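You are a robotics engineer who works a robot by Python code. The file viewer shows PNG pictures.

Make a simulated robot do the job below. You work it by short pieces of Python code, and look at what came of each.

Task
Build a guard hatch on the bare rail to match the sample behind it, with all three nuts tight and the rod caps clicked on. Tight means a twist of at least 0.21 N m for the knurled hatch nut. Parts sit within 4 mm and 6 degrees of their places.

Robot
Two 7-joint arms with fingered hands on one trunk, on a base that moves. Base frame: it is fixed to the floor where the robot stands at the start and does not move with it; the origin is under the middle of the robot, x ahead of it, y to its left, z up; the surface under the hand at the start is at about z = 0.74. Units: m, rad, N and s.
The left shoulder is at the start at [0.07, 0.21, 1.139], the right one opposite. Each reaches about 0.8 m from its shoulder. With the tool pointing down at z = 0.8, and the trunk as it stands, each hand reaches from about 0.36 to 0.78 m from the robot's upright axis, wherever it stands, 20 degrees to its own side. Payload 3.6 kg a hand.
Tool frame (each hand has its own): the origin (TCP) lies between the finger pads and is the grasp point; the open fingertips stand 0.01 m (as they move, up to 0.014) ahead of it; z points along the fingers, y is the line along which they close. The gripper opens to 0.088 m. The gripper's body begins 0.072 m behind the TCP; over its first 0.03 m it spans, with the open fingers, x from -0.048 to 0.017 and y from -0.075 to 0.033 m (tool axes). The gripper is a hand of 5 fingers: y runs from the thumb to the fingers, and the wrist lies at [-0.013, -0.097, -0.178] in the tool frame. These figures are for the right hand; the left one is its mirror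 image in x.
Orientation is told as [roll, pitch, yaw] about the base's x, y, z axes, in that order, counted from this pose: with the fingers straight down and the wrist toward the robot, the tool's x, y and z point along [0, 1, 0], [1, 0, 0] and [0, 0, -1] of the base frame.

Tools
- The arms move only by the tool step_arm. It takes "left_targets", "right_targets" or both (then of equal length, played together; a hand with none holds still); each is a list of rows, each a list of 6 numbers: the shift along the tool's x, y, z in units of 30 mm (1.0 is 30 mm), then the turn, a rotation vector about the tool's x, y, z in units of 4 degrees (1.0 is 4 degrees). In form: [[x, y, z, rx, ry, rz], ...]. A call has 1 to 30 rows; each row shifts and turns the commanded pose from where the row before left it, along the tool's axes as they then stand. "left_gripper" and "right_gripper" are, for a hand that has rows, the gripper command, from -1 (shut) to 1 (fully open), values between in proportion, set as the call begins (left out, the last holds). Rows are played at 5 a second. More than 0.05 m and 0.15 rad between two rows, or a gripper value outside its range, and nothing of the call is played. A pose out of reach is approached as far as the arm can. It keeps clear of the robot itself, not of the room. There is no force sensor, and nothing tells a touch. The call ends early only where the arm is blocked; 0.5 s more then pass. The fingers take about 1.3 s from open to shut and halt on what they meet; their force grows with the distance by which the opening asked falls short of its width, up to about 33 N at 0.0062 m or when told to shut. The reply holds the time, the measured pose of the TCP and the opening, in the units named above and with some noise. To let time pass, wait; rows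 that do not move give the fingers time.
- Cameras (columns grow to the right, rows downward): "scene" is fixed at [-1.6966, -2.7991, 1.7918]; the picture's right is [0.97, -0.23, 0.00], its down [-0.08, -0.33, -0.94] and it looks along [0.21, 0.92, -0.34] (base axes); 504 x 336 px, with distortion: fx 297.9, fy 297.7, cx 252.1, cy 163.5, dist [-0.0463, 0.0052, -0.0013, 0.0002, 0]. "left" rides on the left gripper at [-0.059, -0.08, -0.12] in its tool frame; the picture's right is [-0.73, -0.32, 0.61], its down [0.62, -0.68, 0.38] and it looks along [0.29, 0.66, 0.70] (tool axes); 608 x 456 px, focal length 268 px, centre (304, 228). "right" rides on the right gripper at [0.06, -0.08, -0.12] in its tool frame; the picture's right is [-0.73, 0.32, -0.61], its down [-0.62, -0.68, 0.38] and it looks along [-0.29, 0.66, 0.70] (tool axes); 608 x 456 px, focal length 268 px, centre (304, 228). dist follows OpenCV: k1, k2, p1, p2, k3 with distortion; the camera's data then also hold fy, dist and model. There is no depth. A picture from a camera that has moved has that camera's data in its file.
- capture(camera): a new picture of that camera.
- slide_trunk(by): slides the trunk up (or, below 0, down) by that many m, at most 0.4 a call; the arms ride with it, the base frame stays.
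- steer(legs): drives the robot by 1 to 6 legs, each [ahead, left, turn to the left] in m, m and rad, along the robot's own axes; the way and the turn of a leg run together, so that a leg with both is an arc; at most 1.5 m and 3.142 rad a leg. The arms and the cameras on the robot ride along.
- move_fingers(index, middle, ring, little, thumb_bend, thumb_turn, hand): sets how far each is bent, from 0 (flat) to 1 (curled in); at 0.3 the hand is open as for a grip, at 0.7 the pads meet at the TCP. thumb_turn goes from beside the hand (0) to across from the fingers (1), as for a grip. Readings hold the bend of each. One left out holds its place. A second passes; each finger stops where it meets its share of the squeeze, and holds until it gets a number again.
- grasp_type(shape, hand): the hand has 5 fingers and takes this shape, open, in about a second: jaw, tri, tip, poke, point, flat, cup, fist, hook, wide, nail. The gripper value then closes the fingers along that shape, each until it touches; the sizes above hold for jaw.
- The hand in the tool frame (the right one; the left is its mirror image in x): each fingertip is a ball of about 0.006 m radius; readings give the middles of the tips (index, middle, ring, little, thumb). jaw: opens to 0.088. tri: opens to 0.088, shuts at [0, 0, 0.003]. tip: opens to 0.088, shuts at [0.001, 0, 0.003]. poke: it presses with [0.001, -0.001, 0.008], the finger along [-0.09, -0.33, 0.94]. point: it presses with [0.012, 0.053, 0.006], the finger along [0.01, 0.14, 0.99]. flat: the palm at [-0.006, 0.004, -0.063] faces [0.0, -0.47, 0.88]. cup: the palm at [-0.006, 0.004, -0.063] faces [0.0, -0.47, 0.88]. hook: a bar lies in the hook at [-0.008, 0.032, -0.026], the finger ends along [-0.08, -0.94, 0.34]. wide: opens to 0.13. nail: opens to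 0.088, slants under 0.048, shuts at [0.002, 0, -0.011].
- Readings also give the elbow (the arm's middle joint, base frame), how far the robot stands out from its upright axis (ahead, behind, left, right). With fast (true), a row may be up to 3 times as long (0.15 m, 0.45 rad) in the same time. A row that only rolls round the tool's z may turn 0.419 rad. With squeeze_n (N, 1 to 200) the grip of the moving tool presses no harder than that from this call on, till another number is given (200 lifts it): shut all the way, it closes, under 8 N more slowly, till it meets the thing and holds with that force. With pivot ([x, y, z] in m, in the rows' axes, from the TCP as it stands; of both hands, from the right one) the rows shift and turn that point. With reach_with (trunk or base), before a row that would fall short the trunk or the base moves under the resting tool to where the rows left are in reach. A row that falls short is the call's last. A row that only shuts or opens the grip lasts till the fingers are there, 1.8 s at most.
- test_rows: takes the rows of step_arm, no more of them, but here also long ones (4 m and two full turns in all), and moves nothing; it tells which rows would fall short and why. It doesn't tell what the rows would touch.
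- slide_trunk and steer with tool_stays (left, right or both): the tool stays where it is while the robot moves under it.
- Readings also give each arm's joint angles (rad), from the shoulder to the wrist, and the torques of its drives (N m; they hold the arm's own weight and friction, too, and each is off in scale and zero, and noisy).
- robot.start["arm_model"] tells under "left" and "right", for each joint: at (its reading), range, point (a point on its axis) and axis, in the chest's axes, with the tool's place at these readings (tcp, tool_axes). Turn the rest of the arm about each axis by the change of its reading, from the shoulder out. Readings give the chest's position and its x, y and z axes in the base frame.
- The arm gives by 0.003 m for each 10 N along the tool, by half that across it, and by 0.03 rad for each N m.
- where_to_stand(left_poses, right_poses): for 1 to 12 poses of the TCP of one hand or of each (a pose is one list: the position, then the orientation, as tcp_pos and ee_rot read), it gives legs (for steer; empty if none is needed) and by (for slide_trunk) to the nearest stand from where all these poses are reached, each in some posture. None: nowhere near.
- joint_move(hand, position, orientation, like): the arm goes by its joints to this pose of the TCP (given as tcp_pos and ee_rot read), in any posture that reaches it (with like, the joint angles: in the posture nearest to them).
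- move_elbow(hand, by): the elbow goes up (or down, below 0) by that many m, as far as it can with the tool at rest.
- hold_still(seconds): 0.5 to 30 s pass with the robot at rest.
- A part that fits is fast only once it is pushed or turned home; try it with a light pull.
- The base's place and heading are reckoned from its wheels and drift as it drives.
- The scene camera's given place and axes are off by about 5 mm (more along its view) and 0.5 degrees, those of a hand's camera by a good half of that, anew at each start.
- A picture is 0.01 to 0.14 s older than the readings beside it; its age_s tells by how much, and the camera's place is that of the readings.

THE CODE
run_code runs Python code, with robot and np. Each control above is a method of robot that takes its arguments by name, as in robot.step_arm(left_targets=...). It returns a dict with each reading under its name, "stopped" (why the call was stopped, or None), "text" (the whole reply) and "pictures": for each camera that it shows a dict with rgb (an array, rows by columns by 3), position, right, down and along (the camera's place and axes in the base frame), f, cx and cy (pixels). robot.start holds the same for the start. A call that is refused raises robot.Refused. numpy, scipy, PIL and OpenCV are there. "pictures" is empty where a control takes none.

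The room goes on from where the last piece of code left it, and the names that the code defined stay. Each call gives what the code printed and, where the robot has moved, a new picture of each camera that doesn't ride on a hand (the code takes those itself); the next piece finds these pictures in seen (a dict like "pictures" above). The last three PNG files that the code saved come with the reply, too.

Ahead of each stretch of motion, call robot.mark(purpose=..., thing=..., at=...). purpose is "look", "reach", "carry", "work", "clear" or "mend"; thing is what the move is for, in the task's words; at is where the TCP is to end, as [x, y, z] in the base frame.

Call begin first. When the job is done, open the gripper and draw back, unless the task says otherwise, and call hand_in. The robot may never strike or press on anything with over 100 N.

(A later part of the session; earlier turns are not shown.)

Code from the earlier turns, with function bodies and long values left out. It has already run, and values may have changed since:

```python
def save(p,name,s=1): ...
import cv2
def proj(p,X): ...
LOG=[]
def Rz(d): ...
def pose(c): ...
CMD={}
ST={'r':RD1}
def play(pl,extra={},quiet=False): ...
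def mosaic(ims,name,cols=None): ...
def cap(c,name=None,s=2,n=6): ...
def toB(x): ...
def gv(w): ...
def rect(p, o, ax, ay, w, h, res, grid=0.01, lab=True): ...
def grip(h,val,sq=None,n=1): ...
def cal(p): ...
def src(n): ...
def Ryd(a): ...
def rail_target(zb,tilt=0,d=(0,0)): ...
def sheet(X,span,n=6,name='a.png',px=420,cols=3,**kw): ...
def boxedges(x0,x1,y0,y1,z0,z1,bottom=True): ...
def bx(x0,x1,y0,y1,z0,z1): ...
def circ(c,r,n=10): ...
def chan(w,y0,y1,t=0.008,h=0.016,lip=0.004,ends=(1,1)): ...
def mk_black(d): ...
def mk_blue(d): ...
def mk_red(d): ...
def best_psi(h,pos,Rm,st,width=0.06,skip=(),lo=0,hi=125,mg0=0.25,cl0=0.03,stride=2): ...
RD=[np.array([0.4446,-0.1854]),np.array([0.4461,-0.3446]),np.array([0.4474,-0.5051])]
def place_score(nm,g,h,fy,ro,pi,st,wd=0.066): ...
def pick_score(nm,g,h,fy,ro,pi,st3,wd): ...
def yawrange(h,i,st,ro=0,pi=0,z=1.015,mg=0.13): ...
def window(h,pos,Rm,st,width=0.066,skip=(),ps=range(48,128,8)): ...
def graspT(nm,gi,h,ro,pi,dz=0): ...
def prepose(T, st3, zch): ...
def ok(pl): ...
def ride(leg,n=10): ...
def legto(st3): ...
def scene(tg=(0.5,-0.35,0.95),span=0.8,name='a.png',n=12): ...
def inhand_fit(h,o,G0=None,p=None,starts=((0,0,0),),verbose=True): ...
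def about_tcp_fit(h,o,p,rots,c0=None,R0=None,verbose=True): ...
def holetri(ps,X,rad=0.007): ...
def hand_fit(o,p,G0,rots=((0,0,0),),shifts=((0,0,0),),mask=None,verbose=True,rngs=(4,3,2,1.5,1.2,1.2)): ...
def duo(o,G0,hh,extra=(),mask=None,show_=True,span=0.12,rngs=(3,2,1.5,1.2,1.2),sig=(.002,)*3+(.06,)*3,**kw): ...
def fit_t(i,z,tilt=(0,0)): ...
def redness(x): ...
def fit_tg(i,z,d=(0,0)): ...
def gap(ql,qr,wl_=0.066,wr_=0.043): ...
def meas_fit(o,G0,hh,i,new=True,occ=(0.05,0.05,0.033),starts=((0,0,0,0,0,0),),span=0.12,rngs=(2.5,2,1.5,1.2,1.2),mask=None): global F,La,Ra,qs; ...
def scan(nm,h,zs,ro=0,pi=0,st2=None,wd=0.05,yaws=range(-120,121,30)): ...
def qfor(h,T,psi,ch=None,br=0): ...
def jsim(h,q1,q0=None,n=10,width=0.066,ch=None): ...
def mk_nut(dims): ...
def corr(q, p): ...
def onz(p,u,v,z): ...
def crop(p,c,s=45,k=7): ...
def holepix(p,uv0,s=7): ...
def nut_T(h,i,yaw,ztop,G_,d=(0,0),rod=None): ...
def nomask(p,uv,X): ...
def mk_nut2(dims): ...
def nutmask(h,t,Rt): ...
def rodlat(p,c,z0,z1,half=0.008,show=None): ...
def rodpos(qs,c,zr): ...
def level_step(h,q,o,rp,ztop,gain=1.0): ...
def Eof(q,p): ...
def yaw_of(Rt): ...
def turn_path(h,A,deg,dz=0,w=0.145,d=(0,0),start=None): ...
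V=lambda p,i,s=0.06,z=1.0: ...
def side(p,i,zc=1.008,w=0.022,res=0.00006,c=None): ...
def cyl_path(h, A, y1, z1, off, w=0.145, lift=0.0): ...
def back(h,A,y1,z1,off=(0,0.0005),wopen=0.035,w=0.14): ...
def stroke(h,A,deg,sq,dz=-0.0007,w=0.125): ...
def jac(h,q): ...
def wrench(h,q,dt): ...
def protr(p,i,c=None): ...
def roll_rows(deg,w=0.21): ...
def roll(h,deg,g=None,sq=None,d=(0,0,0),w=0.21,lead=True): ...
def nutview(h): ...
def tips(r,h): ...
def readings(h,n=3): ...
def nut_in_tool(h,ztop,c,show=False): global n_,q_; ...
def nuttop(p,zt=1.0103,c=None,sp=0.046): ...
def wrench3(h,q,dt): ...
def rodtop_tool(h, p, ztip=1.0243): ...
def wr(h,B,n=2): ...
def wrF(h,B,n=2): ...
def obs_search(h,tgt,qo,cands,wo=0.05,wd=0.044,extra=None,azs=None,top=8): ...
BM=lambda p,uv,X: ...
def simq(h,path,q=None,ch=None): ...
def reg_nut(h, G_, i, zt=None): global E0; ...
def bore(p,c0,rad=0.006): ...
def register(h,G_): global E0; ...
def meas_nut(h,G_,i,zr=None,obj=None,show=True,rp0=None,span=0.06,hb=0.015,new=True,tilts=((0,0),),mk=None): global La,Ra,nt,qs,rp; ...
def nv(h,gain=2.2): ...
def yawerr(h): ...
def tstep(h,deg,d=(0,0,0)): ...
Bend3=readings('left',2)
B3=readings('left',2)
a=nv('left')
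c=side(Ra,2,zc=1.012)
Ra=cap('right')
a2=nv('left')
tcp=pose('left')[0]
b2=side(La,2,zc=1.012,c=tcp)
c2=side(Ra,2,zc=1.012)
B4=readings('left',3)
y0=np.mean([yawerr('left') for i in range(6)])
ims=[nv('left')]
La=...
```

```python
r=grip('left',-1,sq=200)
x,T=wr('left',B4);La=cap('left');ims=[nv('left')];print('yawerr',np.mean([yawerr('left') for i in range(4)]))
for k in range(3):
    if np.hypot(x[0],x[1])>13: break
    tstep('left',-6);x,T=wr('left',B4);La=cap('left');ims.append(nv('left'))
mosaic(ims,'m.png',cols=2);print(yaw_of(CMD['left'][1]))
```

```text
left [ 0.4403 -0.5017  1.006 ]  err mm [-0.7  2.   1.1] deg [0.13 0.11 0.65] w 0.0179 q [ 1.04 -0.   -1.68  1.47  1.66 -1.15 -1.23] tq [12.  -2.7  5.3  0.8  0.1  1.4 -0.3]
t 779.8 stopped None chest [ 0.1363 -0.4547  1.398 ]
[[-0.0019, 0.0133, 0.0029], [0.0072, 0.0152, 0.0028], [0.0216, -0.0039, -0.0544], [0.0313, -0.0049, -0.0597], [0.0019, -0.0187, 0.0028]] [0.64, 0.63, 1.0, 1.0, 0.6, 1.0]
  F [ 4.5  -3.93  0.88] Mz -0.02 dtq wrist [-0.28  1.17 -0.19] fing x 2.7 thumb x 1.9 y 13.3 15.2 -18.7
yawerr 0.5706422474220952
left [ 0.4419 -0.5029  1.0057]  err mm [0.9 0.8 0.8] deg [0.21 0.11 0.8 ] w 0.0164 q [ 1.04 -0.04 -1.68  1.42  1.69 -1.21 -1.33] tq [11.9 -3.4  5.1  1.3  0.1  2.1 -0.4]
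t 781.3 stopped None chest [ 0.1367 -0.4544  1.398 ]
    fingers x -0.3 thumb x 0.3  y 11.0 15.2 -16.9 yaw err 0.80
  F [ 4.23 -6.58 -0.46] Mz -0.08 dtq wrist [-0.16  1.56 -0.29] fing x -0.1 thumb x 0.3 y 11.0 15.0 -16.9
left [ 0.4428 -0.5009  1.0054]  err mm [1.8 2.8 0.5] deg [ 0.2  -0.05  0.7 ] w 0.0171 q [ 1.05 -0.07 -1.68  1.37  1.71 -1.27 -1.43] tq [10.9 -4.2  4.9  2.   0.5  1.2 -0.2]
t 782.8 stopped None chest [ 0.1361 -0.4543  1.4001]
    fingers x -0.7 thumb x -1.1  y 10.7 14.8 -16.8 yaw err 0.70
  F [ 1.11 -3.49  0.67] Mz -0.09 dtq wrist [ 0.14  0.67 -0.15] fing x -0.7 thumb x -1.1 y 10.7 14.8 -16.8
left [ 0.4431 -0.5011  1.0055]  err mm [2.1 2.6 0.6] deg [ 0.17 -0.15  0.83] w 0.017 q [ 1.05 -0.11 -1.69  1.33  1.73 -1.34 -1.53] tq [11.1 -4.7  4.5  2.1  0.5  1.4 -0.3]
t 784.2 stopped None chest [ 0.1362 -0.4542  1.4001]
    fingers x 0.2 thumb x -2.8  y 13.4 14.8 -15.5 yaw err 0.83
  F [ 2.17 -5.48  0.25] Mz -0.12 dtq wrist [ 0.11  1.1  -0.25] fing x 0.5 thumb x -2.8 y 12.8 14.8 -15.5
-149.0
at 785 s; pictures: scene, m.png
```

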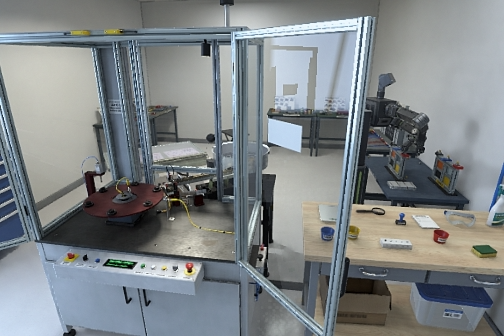

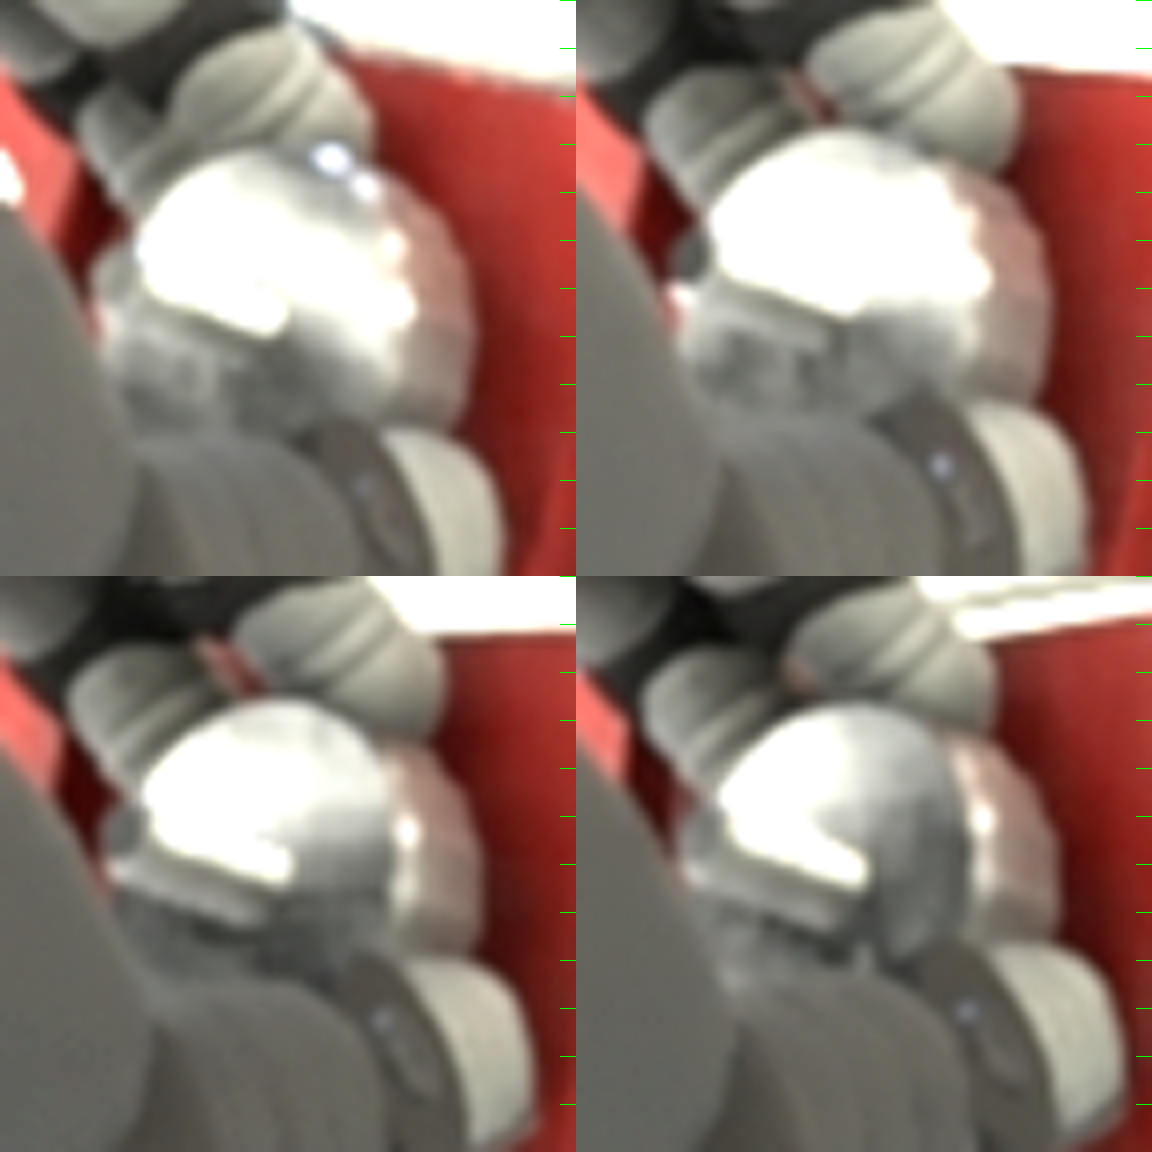

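```python
Ld=readings('left',8);yl=np.mean([yawerr('left') for i in range(12)]);qL=ST['r']['left_joint angles']
print(Ld[0].round(3),yl,Ld[2]);print('base',Bend3[0].round(3),Bend3[2]);print(wrench3('left',qL,Ld[0]-Bend3[0]))
ps=[p for p in LOG if p['cam']=='left'][-9:]
print([p['id'] for p in ps])
def unwrap(p,c,r=0.0138,z0=0.994,z1=1.014,a0=-30,a1=200):
    A=np.radians(np.arange(a0,a1,0.15));Z=np.arange(z1,z0,-0.00012)
    Pt=np.stack([c[0]+r*np.cos(A)[None]+0*Z[:,None],c[1]+r*np.sin(A)[None]+0*Z[:,None],Z[:,None]+0*A[None]],-1);uv=proj(p,Pt).astype(np.float32)
    im=cv2.remap(np.clip(np.asarray(p['rgb'])*1.8,0,255).astype(np.uint8),uv[...,0],uv[...,1],cv2.INTER_CUBIC)
    for a in range(a0,a1,10):
        x=int((a-a0)/0.15);cv2.line(im,(x,0),(x,8),(0,255,0),1);cv2.putText(im,str(a),(x+2,18),0,0.35,(0,255,0),1)
    return im
for p in ps:
    P=cal(p);print(P['position'].round(4),np.degrees(np.arctan2(*(P['position'][:2]-np.array(RD[2]))[::-1])).round(1))
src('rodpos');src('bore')
```

```text
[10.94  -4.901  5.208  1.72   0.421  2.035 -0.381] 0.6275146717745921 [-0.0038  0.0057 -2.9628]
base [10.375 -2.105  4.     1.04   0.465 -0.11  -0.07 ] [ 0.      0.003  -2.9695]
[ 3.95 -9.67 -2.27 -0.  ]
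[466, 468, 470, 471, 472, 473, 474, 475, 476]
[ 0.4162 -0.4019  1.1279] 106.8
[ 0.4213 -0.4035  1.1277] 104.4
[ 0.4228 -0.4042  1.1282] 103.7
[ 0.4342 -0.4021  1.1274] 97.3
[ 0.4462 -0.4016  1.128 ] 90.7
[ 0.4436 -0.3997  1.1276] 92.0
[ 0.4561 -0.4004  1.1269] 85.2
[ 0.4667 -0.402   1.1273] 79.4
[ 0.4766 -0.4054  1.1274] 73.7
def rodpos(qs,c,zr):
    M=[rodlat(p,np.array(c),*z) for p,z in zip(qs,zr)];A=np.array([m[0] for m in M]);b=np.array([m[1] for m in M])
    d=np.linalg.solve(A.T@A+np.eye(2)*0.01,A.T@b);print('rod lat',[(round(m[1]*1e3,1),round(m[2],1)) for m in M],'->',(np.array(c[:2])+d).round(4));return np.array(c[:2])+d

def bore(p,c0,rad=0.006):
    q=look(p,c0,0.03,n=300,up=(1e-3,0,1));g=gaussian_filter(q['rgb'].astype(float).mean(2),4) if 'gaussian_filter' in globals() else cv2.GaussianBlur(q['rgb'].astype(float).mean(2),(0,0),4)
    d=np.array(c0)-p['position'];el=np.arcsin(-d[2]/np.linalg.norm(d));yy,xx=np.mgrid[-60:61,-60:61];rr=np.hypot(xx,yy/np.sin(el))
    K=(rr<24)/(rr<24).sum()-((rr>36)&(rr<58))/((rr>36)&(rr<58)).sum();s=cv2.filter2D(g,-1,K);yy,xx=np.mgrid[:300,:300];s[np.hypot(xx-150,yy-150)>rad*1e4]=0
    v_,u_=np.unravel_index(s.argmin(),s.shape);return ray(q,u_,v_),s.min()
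at 788 s; pictures: scene
```

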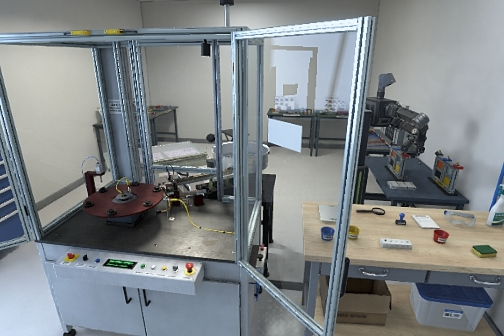

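```python
ims=[]
for p in ps:
    P=cal(p);im=rect(P,np.r_[RD[2],1.0103],(1,0,0),(0,1,0),(-0.022,0.018),(-0.016,0.026),0.00007,grid=0.005)
    im=np.clip(im*1.4,0,255).astype(np.uint8);cv2.putText(im,str(p['id']),(20,40),0,0.8,(0,255,255),2);ims.append(im)
mosaic(ims,'m.png',cols=3)
```

```text
at 788 s; pictures: m.png
```

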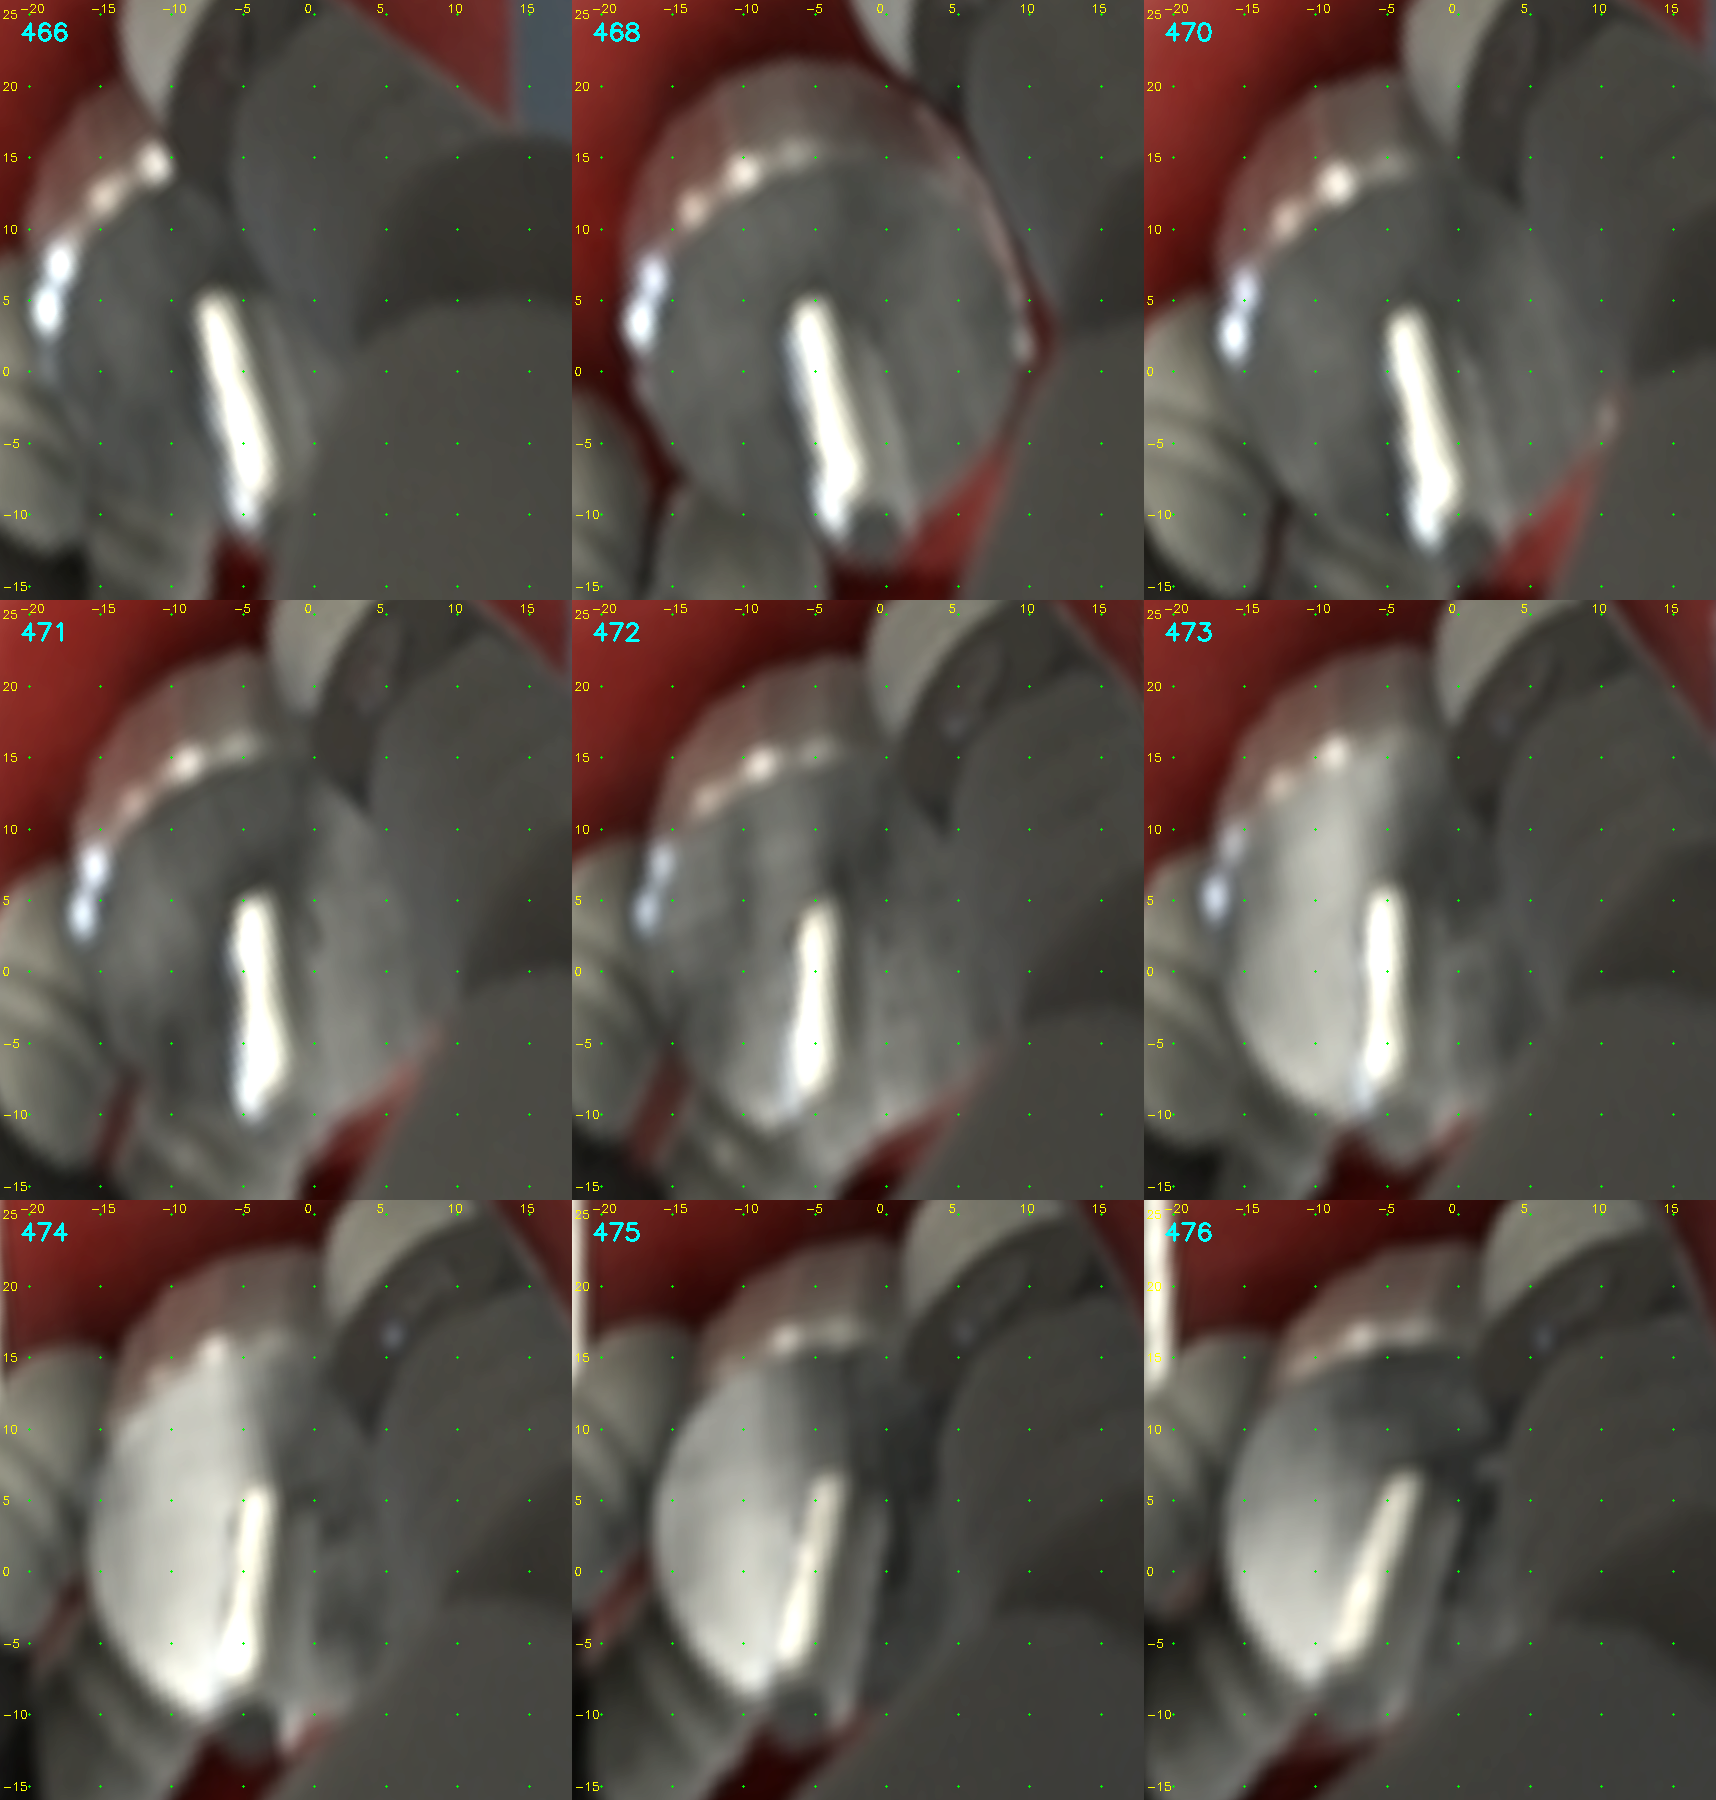

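```python
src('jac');J=jac('left',qL);Rt=CMD['left'][1]
print('cols=joints, rows= tool Fx Fy Fz Mx My Mz');print(np.vstack([Rt.T@J[:3],Rt.T@J[3:]]).round(3))
print((Ld[0]-Bend3[0]).round(3));print(Ld[1].round(1))
```

```text
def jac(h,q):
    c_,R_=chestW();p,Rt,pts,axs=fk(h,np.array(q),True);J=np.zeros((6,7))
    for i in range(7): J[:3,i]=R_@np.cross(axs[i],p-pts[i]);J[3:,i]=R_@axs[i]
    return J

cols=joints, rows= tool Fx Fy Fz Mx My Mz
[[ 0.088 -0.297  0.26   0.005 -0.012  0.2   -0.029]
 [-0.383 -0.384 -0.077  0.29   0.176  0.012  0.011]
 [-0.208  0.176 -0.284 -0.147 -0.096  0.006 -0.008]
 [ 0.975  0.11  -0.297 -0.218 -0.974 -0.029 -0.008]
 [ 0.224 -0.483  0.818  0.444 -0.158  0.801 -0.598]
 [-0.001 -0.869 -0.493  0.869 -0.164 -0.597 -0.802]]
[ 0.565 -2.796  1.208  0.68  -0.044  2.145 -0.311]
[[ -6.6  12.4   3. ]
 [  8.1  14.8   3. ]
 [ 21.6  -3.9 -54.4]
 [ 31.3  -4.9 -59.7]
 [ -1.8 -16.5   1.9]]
at 788 s; pictures: none, as the robot has not moved
```

```python
print('B4',B4[0].round(3),'B3',B3[0].round(3))
robot.mark(purpose='work',thing='knurled hatch nut on the right rod',at=toB([0.441,-0.5037,1.0049]))
r=roll('left',54,g=gv(0.035))
print(yaw_of(CMD['left'][1]))
B5=readings('left',4);y5=np.mean([yawerr('left') for i in range(8)]);print(B5[0].round(3),y5,B5[1].round(1))
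La=cap('left');tcp=pose('left')[0]
mosaic([nv('left'),side(La,2,zc=1.012,c=tcp)],'m.png');print(tcp)
```

```text
B4 [ 9.823 -1.873  4.15   1.55   0.37   0.517 -0.083] B3 [ 9.73  -1.29   3.955  1.625  0.335  0.465 -0.07 ]
left [ 0.4439 -0.503   1.0056]  err mm [2.9 0.7 0.7] deg [ 0.3  -0.24  0.49] w 0.0345 q [ 1.01  0.15 -1.72  1.74  1.22 -0.85 -0.4 ] tq [ 9.  -0.9  4.2  1.9  0.1  0.8 -0.1]
t 791.1 stopped None chest [ 0.1354 -0.4578  1.399 ]
-95.0
[ 9.365 -1.427  4.09   1.965  0.2    0.783 -0.085] 0.4306918513032998 [[ -6.5  22.6   2.4]
 [  7.7  22.9   2.6]
 [ 20.9  -5.9 -47.5]
 [ 29.5  -7.3 -51.6]
 [  0.9 -24.6   3.3]]
[ 0.4439 -0.5028  1.0056]
at 793 s; pictures: scene, m.png
```

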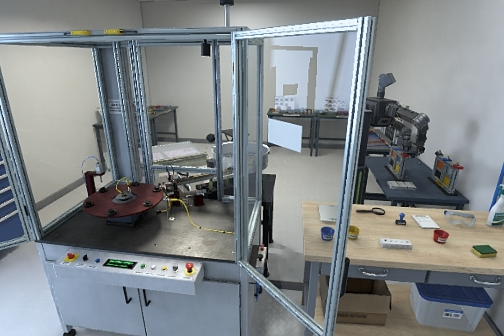

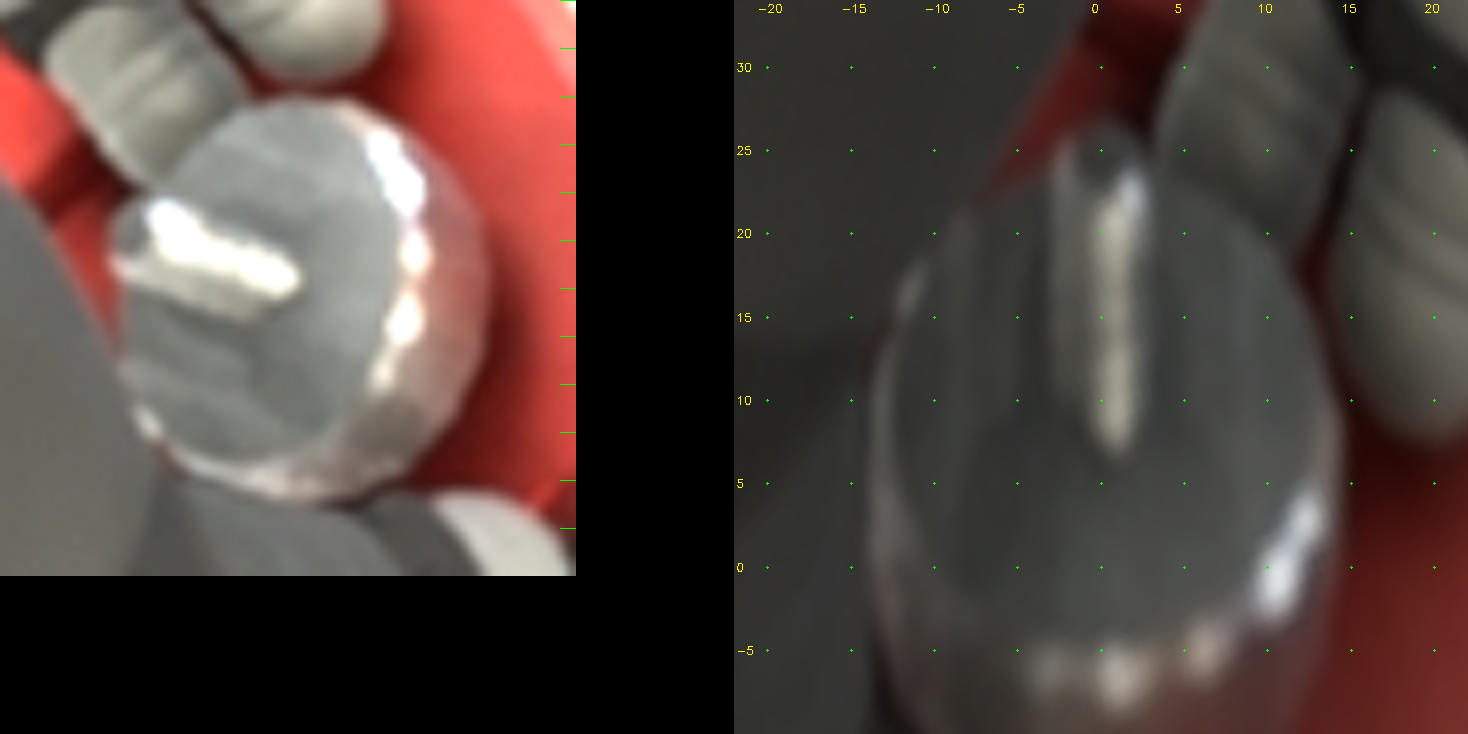

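```python
BL={'y':[-149,-117,-103,-95],'t':[Bend3[0],B4[0],B3[0],B5[0]]}
def gauge(h,n=3,BL=BL,pr=True):
    rs=[robot.hold_still(seconds=0.5) for i in range(n-1)]+[ST['r']];tq=np.mean([x[h+'_joint torques'] for x in rs],0);T=np.mean([x[h+'_fingertips'] for x in rs],0)*1e3
    y=yaw_of(CMD[h][1]);y=y+360*round((np.mean(BL['y'])-y)/360);b=np.array([np.interp(y,BL['y'],[t[i] for t in BL['t']]) for i in range(7)]);dt=tq-b
    J=jac(h,ST['r'][h+'_joint angles']);Rt=CMD[h][1];Jt=np.vstack([Rt.T@J[:3],Rt.T@J[3:]]);Jt[0]+=0.003*Jt[4];Jt[1]-=0.003*Jt[3]
    sg=np.array([1,1,.8,.8,.12,.12,.025]);A=np.vstack([Jt[[0,1,2,5]].T/sg[:,None],np.diag([1/20,1/20,1/6,1/1])]);x=np.linalg.lstsq(A,np.r_[dt/sg,np.zeros(4)],rcond=None)[0]
    if pr: print('yaw %.0f Ftool'%y,x[:3].round(1),'Mz %.3f'%x[3],'dt wrist',dt[4:].round(2),'tips x',T[[0,1,4],0].round(1),'y',T[[0,1,4],1].round(1),'windup %.1f'%((T[0,0]+T[1,0])/2-T[4,0]),'yawerr %.2f'%np.mean([yawerr(h) for i in range(4)]))
    return x,T
def tstep2(h,deg,x=None,k=0.00010):
    p0,R0_=CMD[h];d=np.zeros(3)
    if x is not None:
        f=np.array([x[0],x[1],0]);f=np.sign(f)*np.maximum(np.abs(f)-1.5,0);d=-R0_@np.clip(f*k,-0.001,0.001)
    return play({h:[(p0+d*t,Rz(deg*t)@R0_) for t in(0,0.5,1)]},quiet=True)
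def nutrect(p,i):
    im=rect(p,np.r_[RD[i],1.0103],(1,0,0),(0,1,0),(-0.022,0.018),(-0.016,0.026),0.00009,grid=0.005);im=np.clip(im*1.4,0,255).astype(np.uint8);cv2.putText(im,'%d'%p['id'],(20,40),0,0.8,(0,255,255),2);return im
robot.mark(purpose='work',thing='knurled hatch nut on the right rod',at=toB([0.441,-0.5037,1.0049]))
ims=[nutrect(La,2)]
r=grip('left',-1,sq=25);x,T=gauge('left');La=cap('left');ims.append(nutrect(La,2))
for k in range(4):
    if np.hypot(x[0],x[1])>15: break
    tstep2('left',-5,x);x,T=gauge('left');La=cap('left');ims.append(nutrect(La,2))
mosaic(ims,'m.png',cols=3)
```

```text
left [ 0.4435 -0.5033  1.0054]  err mm [2.5 0.4 0.5] deg [ 0.33 -0.25  0.38] w 0.0218 q [ 1.01  0.15 -1.72  1.74  1.22 -0.85 -0.4 ] tq [ 9.7 -0.3  4.2  1.3  0.2  0.3 -0.1]
t 793.9 stopped None chest [ 0.1355 -0.4583  1.399 ]
[[-0.0071, 0.0142, 0.003], [0.008, 0.0159, 0.0034], [0.0211, -0.0066, -0.0484], [0.0306, -0.0068, -0.0537], [0.0, -0.0172, 0.0024]] [0.62, 0.61, 0.96, 0.97, 0.59, 1.0]
yaw -95 Ftool [ 0.1 -2.2 -0.7] Mz 0.006 dt wrist [-0.09 -0.29 -0.03] tips x [-7.1  8.   0. ] y [ 14.2  15.9 -17.2] windup 0.5 yawerr 0.36
yaw -100 Ftool [-0.6 -2.  -1.4] Mz 0.091 dt wrist [-0.01 -0.31 -0.06] tips x [-7.3  7.4 -1.1] y [ 14.4  16.2 -17. ] windup 1.2 yawerr 0.56
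yaw -105 Ftool [ 4.8  1.9 -0.3] Mz -0.011 dt wrist [-0.46  0.95 -0.12] tips x [-8.5  6.1 -0.1] y [ 12.2  16.2 -16.9] windup -1.1 yawerr 0.34
yaw -110 Ftool [ 3.8  0.7 -1.4] Mz 0.078 dt wrist [-0.31  0.72 -0.16] tips x [-9.   5.8 -2.4] y [ 11.9  15.9 -16.7] windup 0.8 yawerr 0.55
yaw -115 Ftool [ 6.5  2.6 -1. ] Mz -0.001 dt wrist [-0.35  1.44 -0.17] tips x [-6.1 10.4 -1.4] y [ 12.5  15.2 -16.2] windup 3.5 yawerr 0.65
at 803 s; pictures: scene, m.png
```

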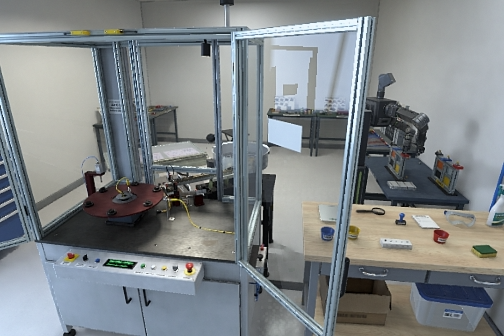

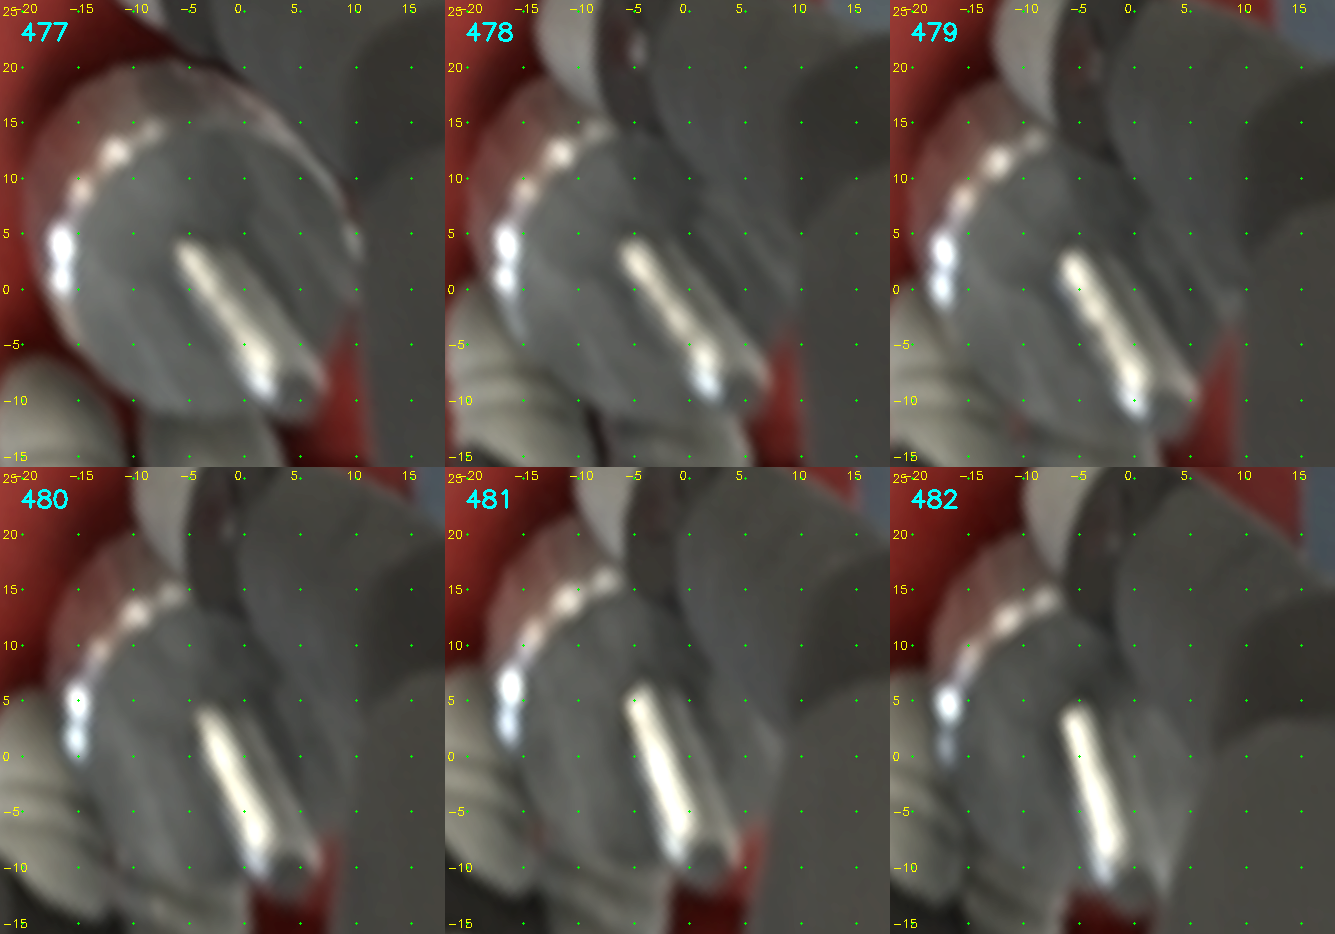

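```python
def nside(p):
    im=np.asarray(p['rgb']).astype(np.float32)[282-30:282+30,305+4:305+34]
    im=cv2.resize(im,None,fx=10,fy=10,interpolation=cv2.INTER_CUBIC);g=im[...,1];g=np.clip((g-10)/90,0,1)**0.8*255
    o=np.dstack([g,g,g]).astype(np.uint8)
    for b in range(0,600,50): cv2.line(o,(285,b),(299,b),(0,255,0),1)
    cv2.putText(o,'%d'%p['id'],(200,25),0,0.8,(0,255,255),2);return o
mosaic([nside(LOG[i]) for i in [470,471,472,473,474,475,476,478,479,480,481,482]],'m.png',cols=6)
```

```text
at 803 s; pictures: m.png
```

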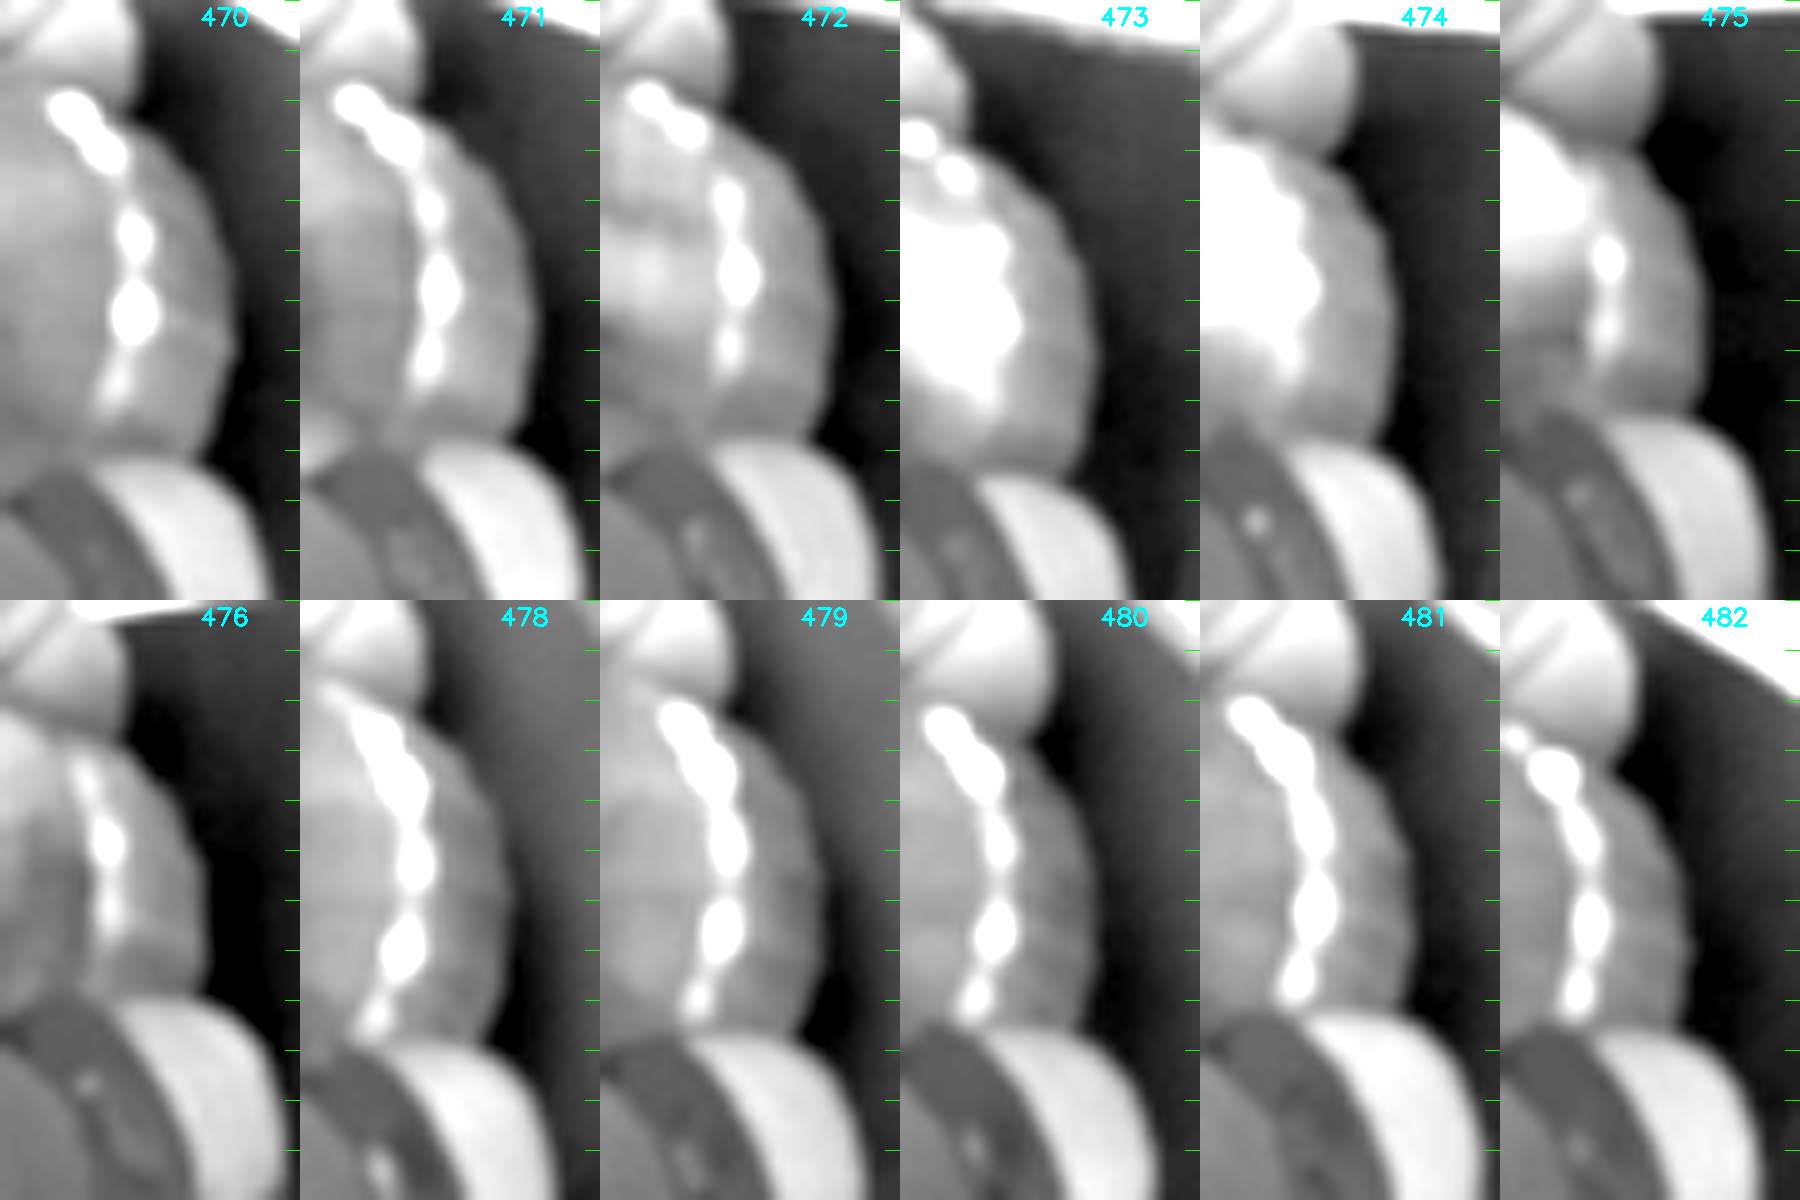

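```python
robot.mark(purpose='work',thing='knurled hatch nut on the right rod',at=toB([0.441,-0.5037,1.0049]))
for k in range(4):
    if np.hypot(x[0],x[1])>15: break
    tstep2('left',-8.5,x);x,T=gauge('left')
La=cap('left');print(CMD['left'][0],pose('left')[0]);mosaic([nv('left')],'m.png')
```

```text
yaw -124 Ftool [11.7  3.9  0.4] Mz 0.016 dt wrist [-0.53  2.49 -0.34] tips x [-7.1  2.6 -0.1] y [ 10.6  15.8 -14.8] windup -2.1 yawerr 0.62
yaw -132 Ftool [10.8  3.2  0.8] Mz -0.135 dt wrist [-0.24  2.4  -0.21] tips x [-7.   5.8 -2.7] y [  8.8  15.8 -13.9] windup 2.0 yawerr 0.03
yaw -140 Ftool [11.9  3.1  1.2] Mz -0.075 dt wrist [-0.02  2.57 -0.29] tips x [-6.9  7.7 -2.9] y [  8.5  16.3 -12.7] windup 3.3 yawerr 0.40
yaw -149 Ftool [17.8  3.8  2.9] Mz -0.242 dt wrist [ 0.23  3.86 -0.35] tips x [-7.3  8.  -2.2] y [  6.   15.1 -11. ] windup 2.6 yawerr 0.55
[ 0.4383 -0.5009  1.0049] [ 0.439  -0.4945  1.0041]
at 811 s; pictures: scene, m.png
```

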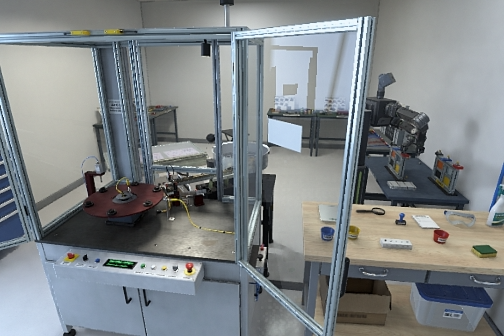

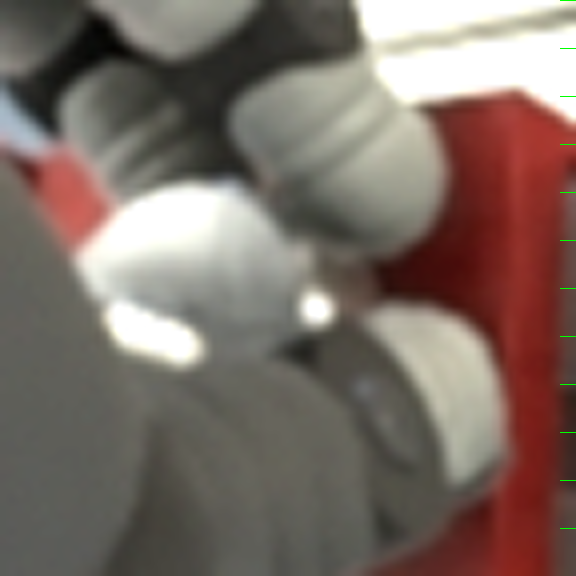

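```python
robot.mark(purpose='mend',thing='knurled hatch nut on the right rod',at=toB([0.441,-0.5037,1.0049]))
p0,R0_=CMD['left'];d=np.array([0.4415,-0.5045,1.0049])-p0
r=play({'left':[(p0+d*t,R0_) for t in(0,0,0.5,1)]},{'left_gripper':gv(0.038)})
B6=readings('left',5);print(B6[0].round(3),B6[1].round(1))
La=cap('left',n=16);Ra=cap('right',n=16);REF1=(La,Ra);tcp=pose('left')[0];print(tcp)
save(Ra,'r.png',2)
mosaic([nv('left',1.5),side(La,2,zc=1.012,c=tcp)],'m.png')
```

```text
left [ 0.4424 -0.5035  1.0063]  err mm [0.9 1.  1.4] deg [ 0.14 -0.09  0.54] w 0.0388 q [ 1.06 -0.11 -1.7   1.32  1.74 -1.32 -1.54] tq [10.1 -2.5  4.   1.   0.4  0.  -0.1]
t 813.3 stopped None chest [ 0.1363 -0.4569  1.4017]
[10.384 -2.062  3.886  1.304  0.466 -0.052 -0.066] [[ -7.3  25.    2.9]
 [  6.9  24.9   3.1]
 [ 20.6  -4.8 -46.8]
 [ 31.   -6.4 -52.3]
 [  0.1 -25.9   2.1]]
[ 0.4428 -0.5035  1.0066]
at 815 s; pictures: scene, r.png, m.png
```

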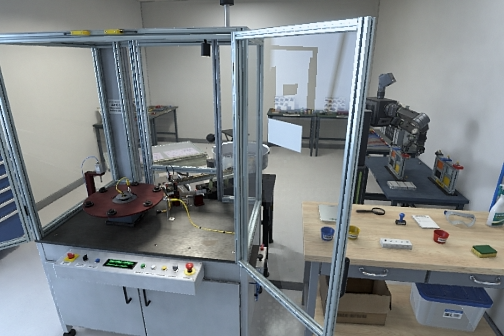

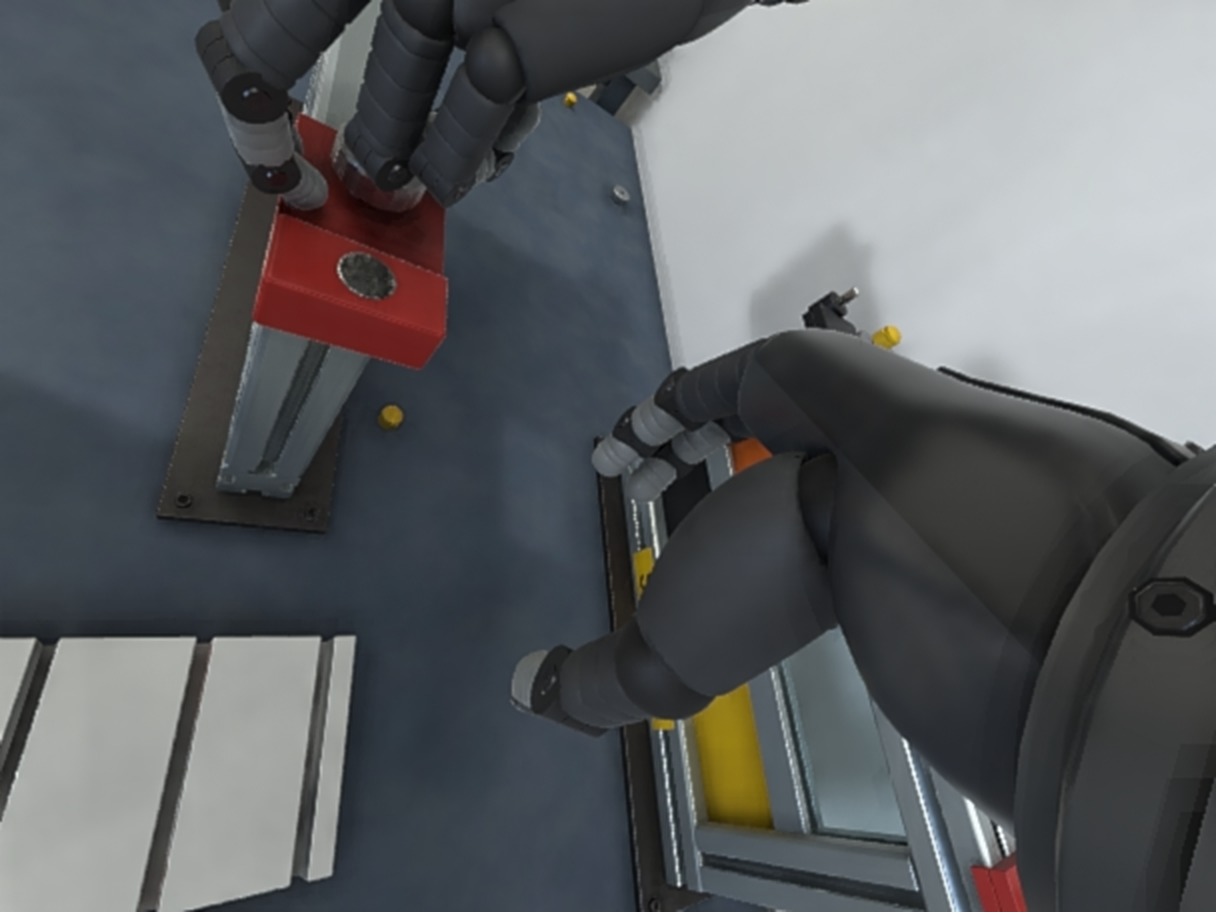

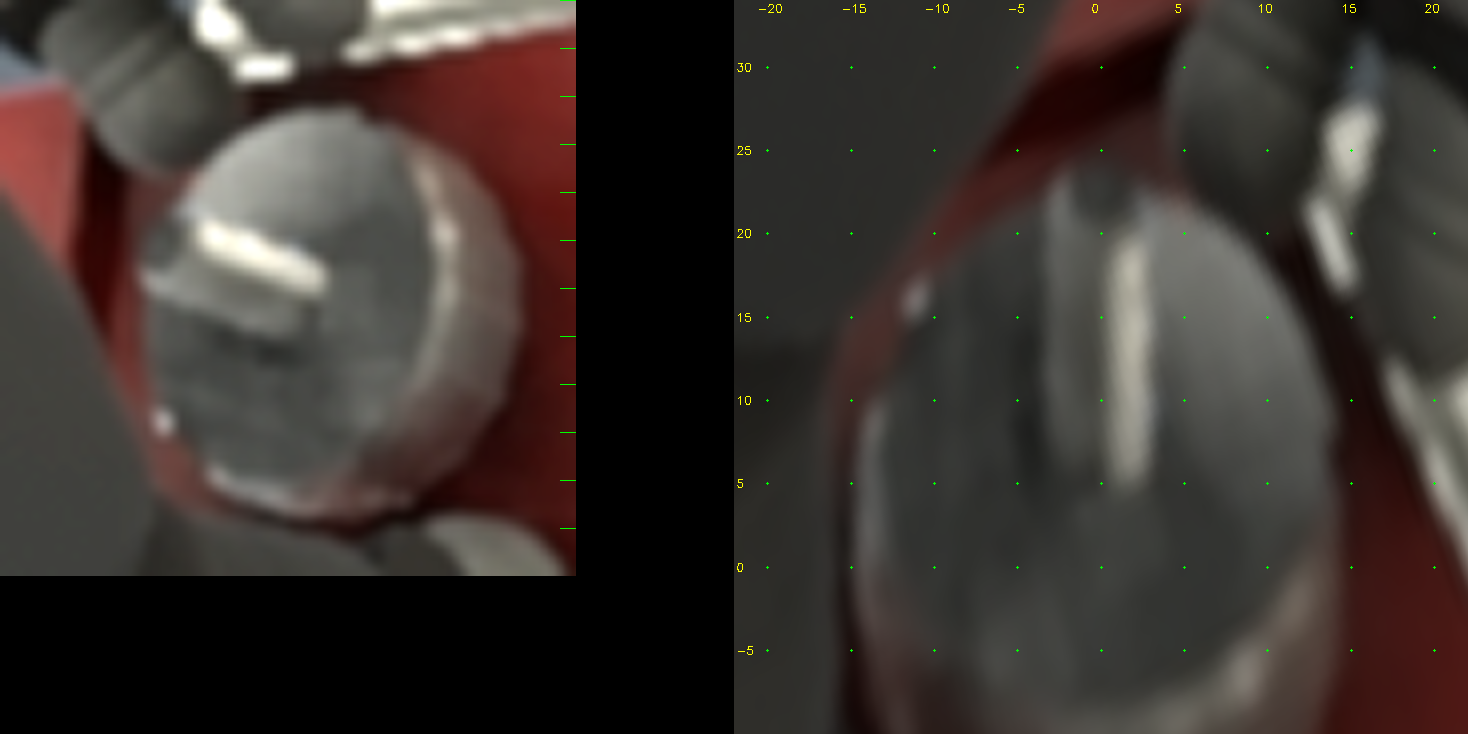

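```python
rs=[p for p in LOG if p['cam']=='right'][-12:]
print([p['id'] for p in rs])
def rz(p,g=2.5):
    im=np.asarray(p['rgb']).astype(np.float32)[50:115,160:225];im=cv2.resize(np.clip(im*g,0,255).astype(np.uint8),None,fx=7,fy=7,interpolation=cv2.INTER_LANCZOS4).copy();cv2.putText(im,'%d'%p['id'],(20,25),0,0.8,(0,255,255),2);return im
mosaic([rz(p) for p in rs],'m.png',cols=4)
```

```text
[444, 445, 446, 447, 448, 449, 450, 451, 454, 467, 469, 485]
at 815 s; pictures: m.png
```

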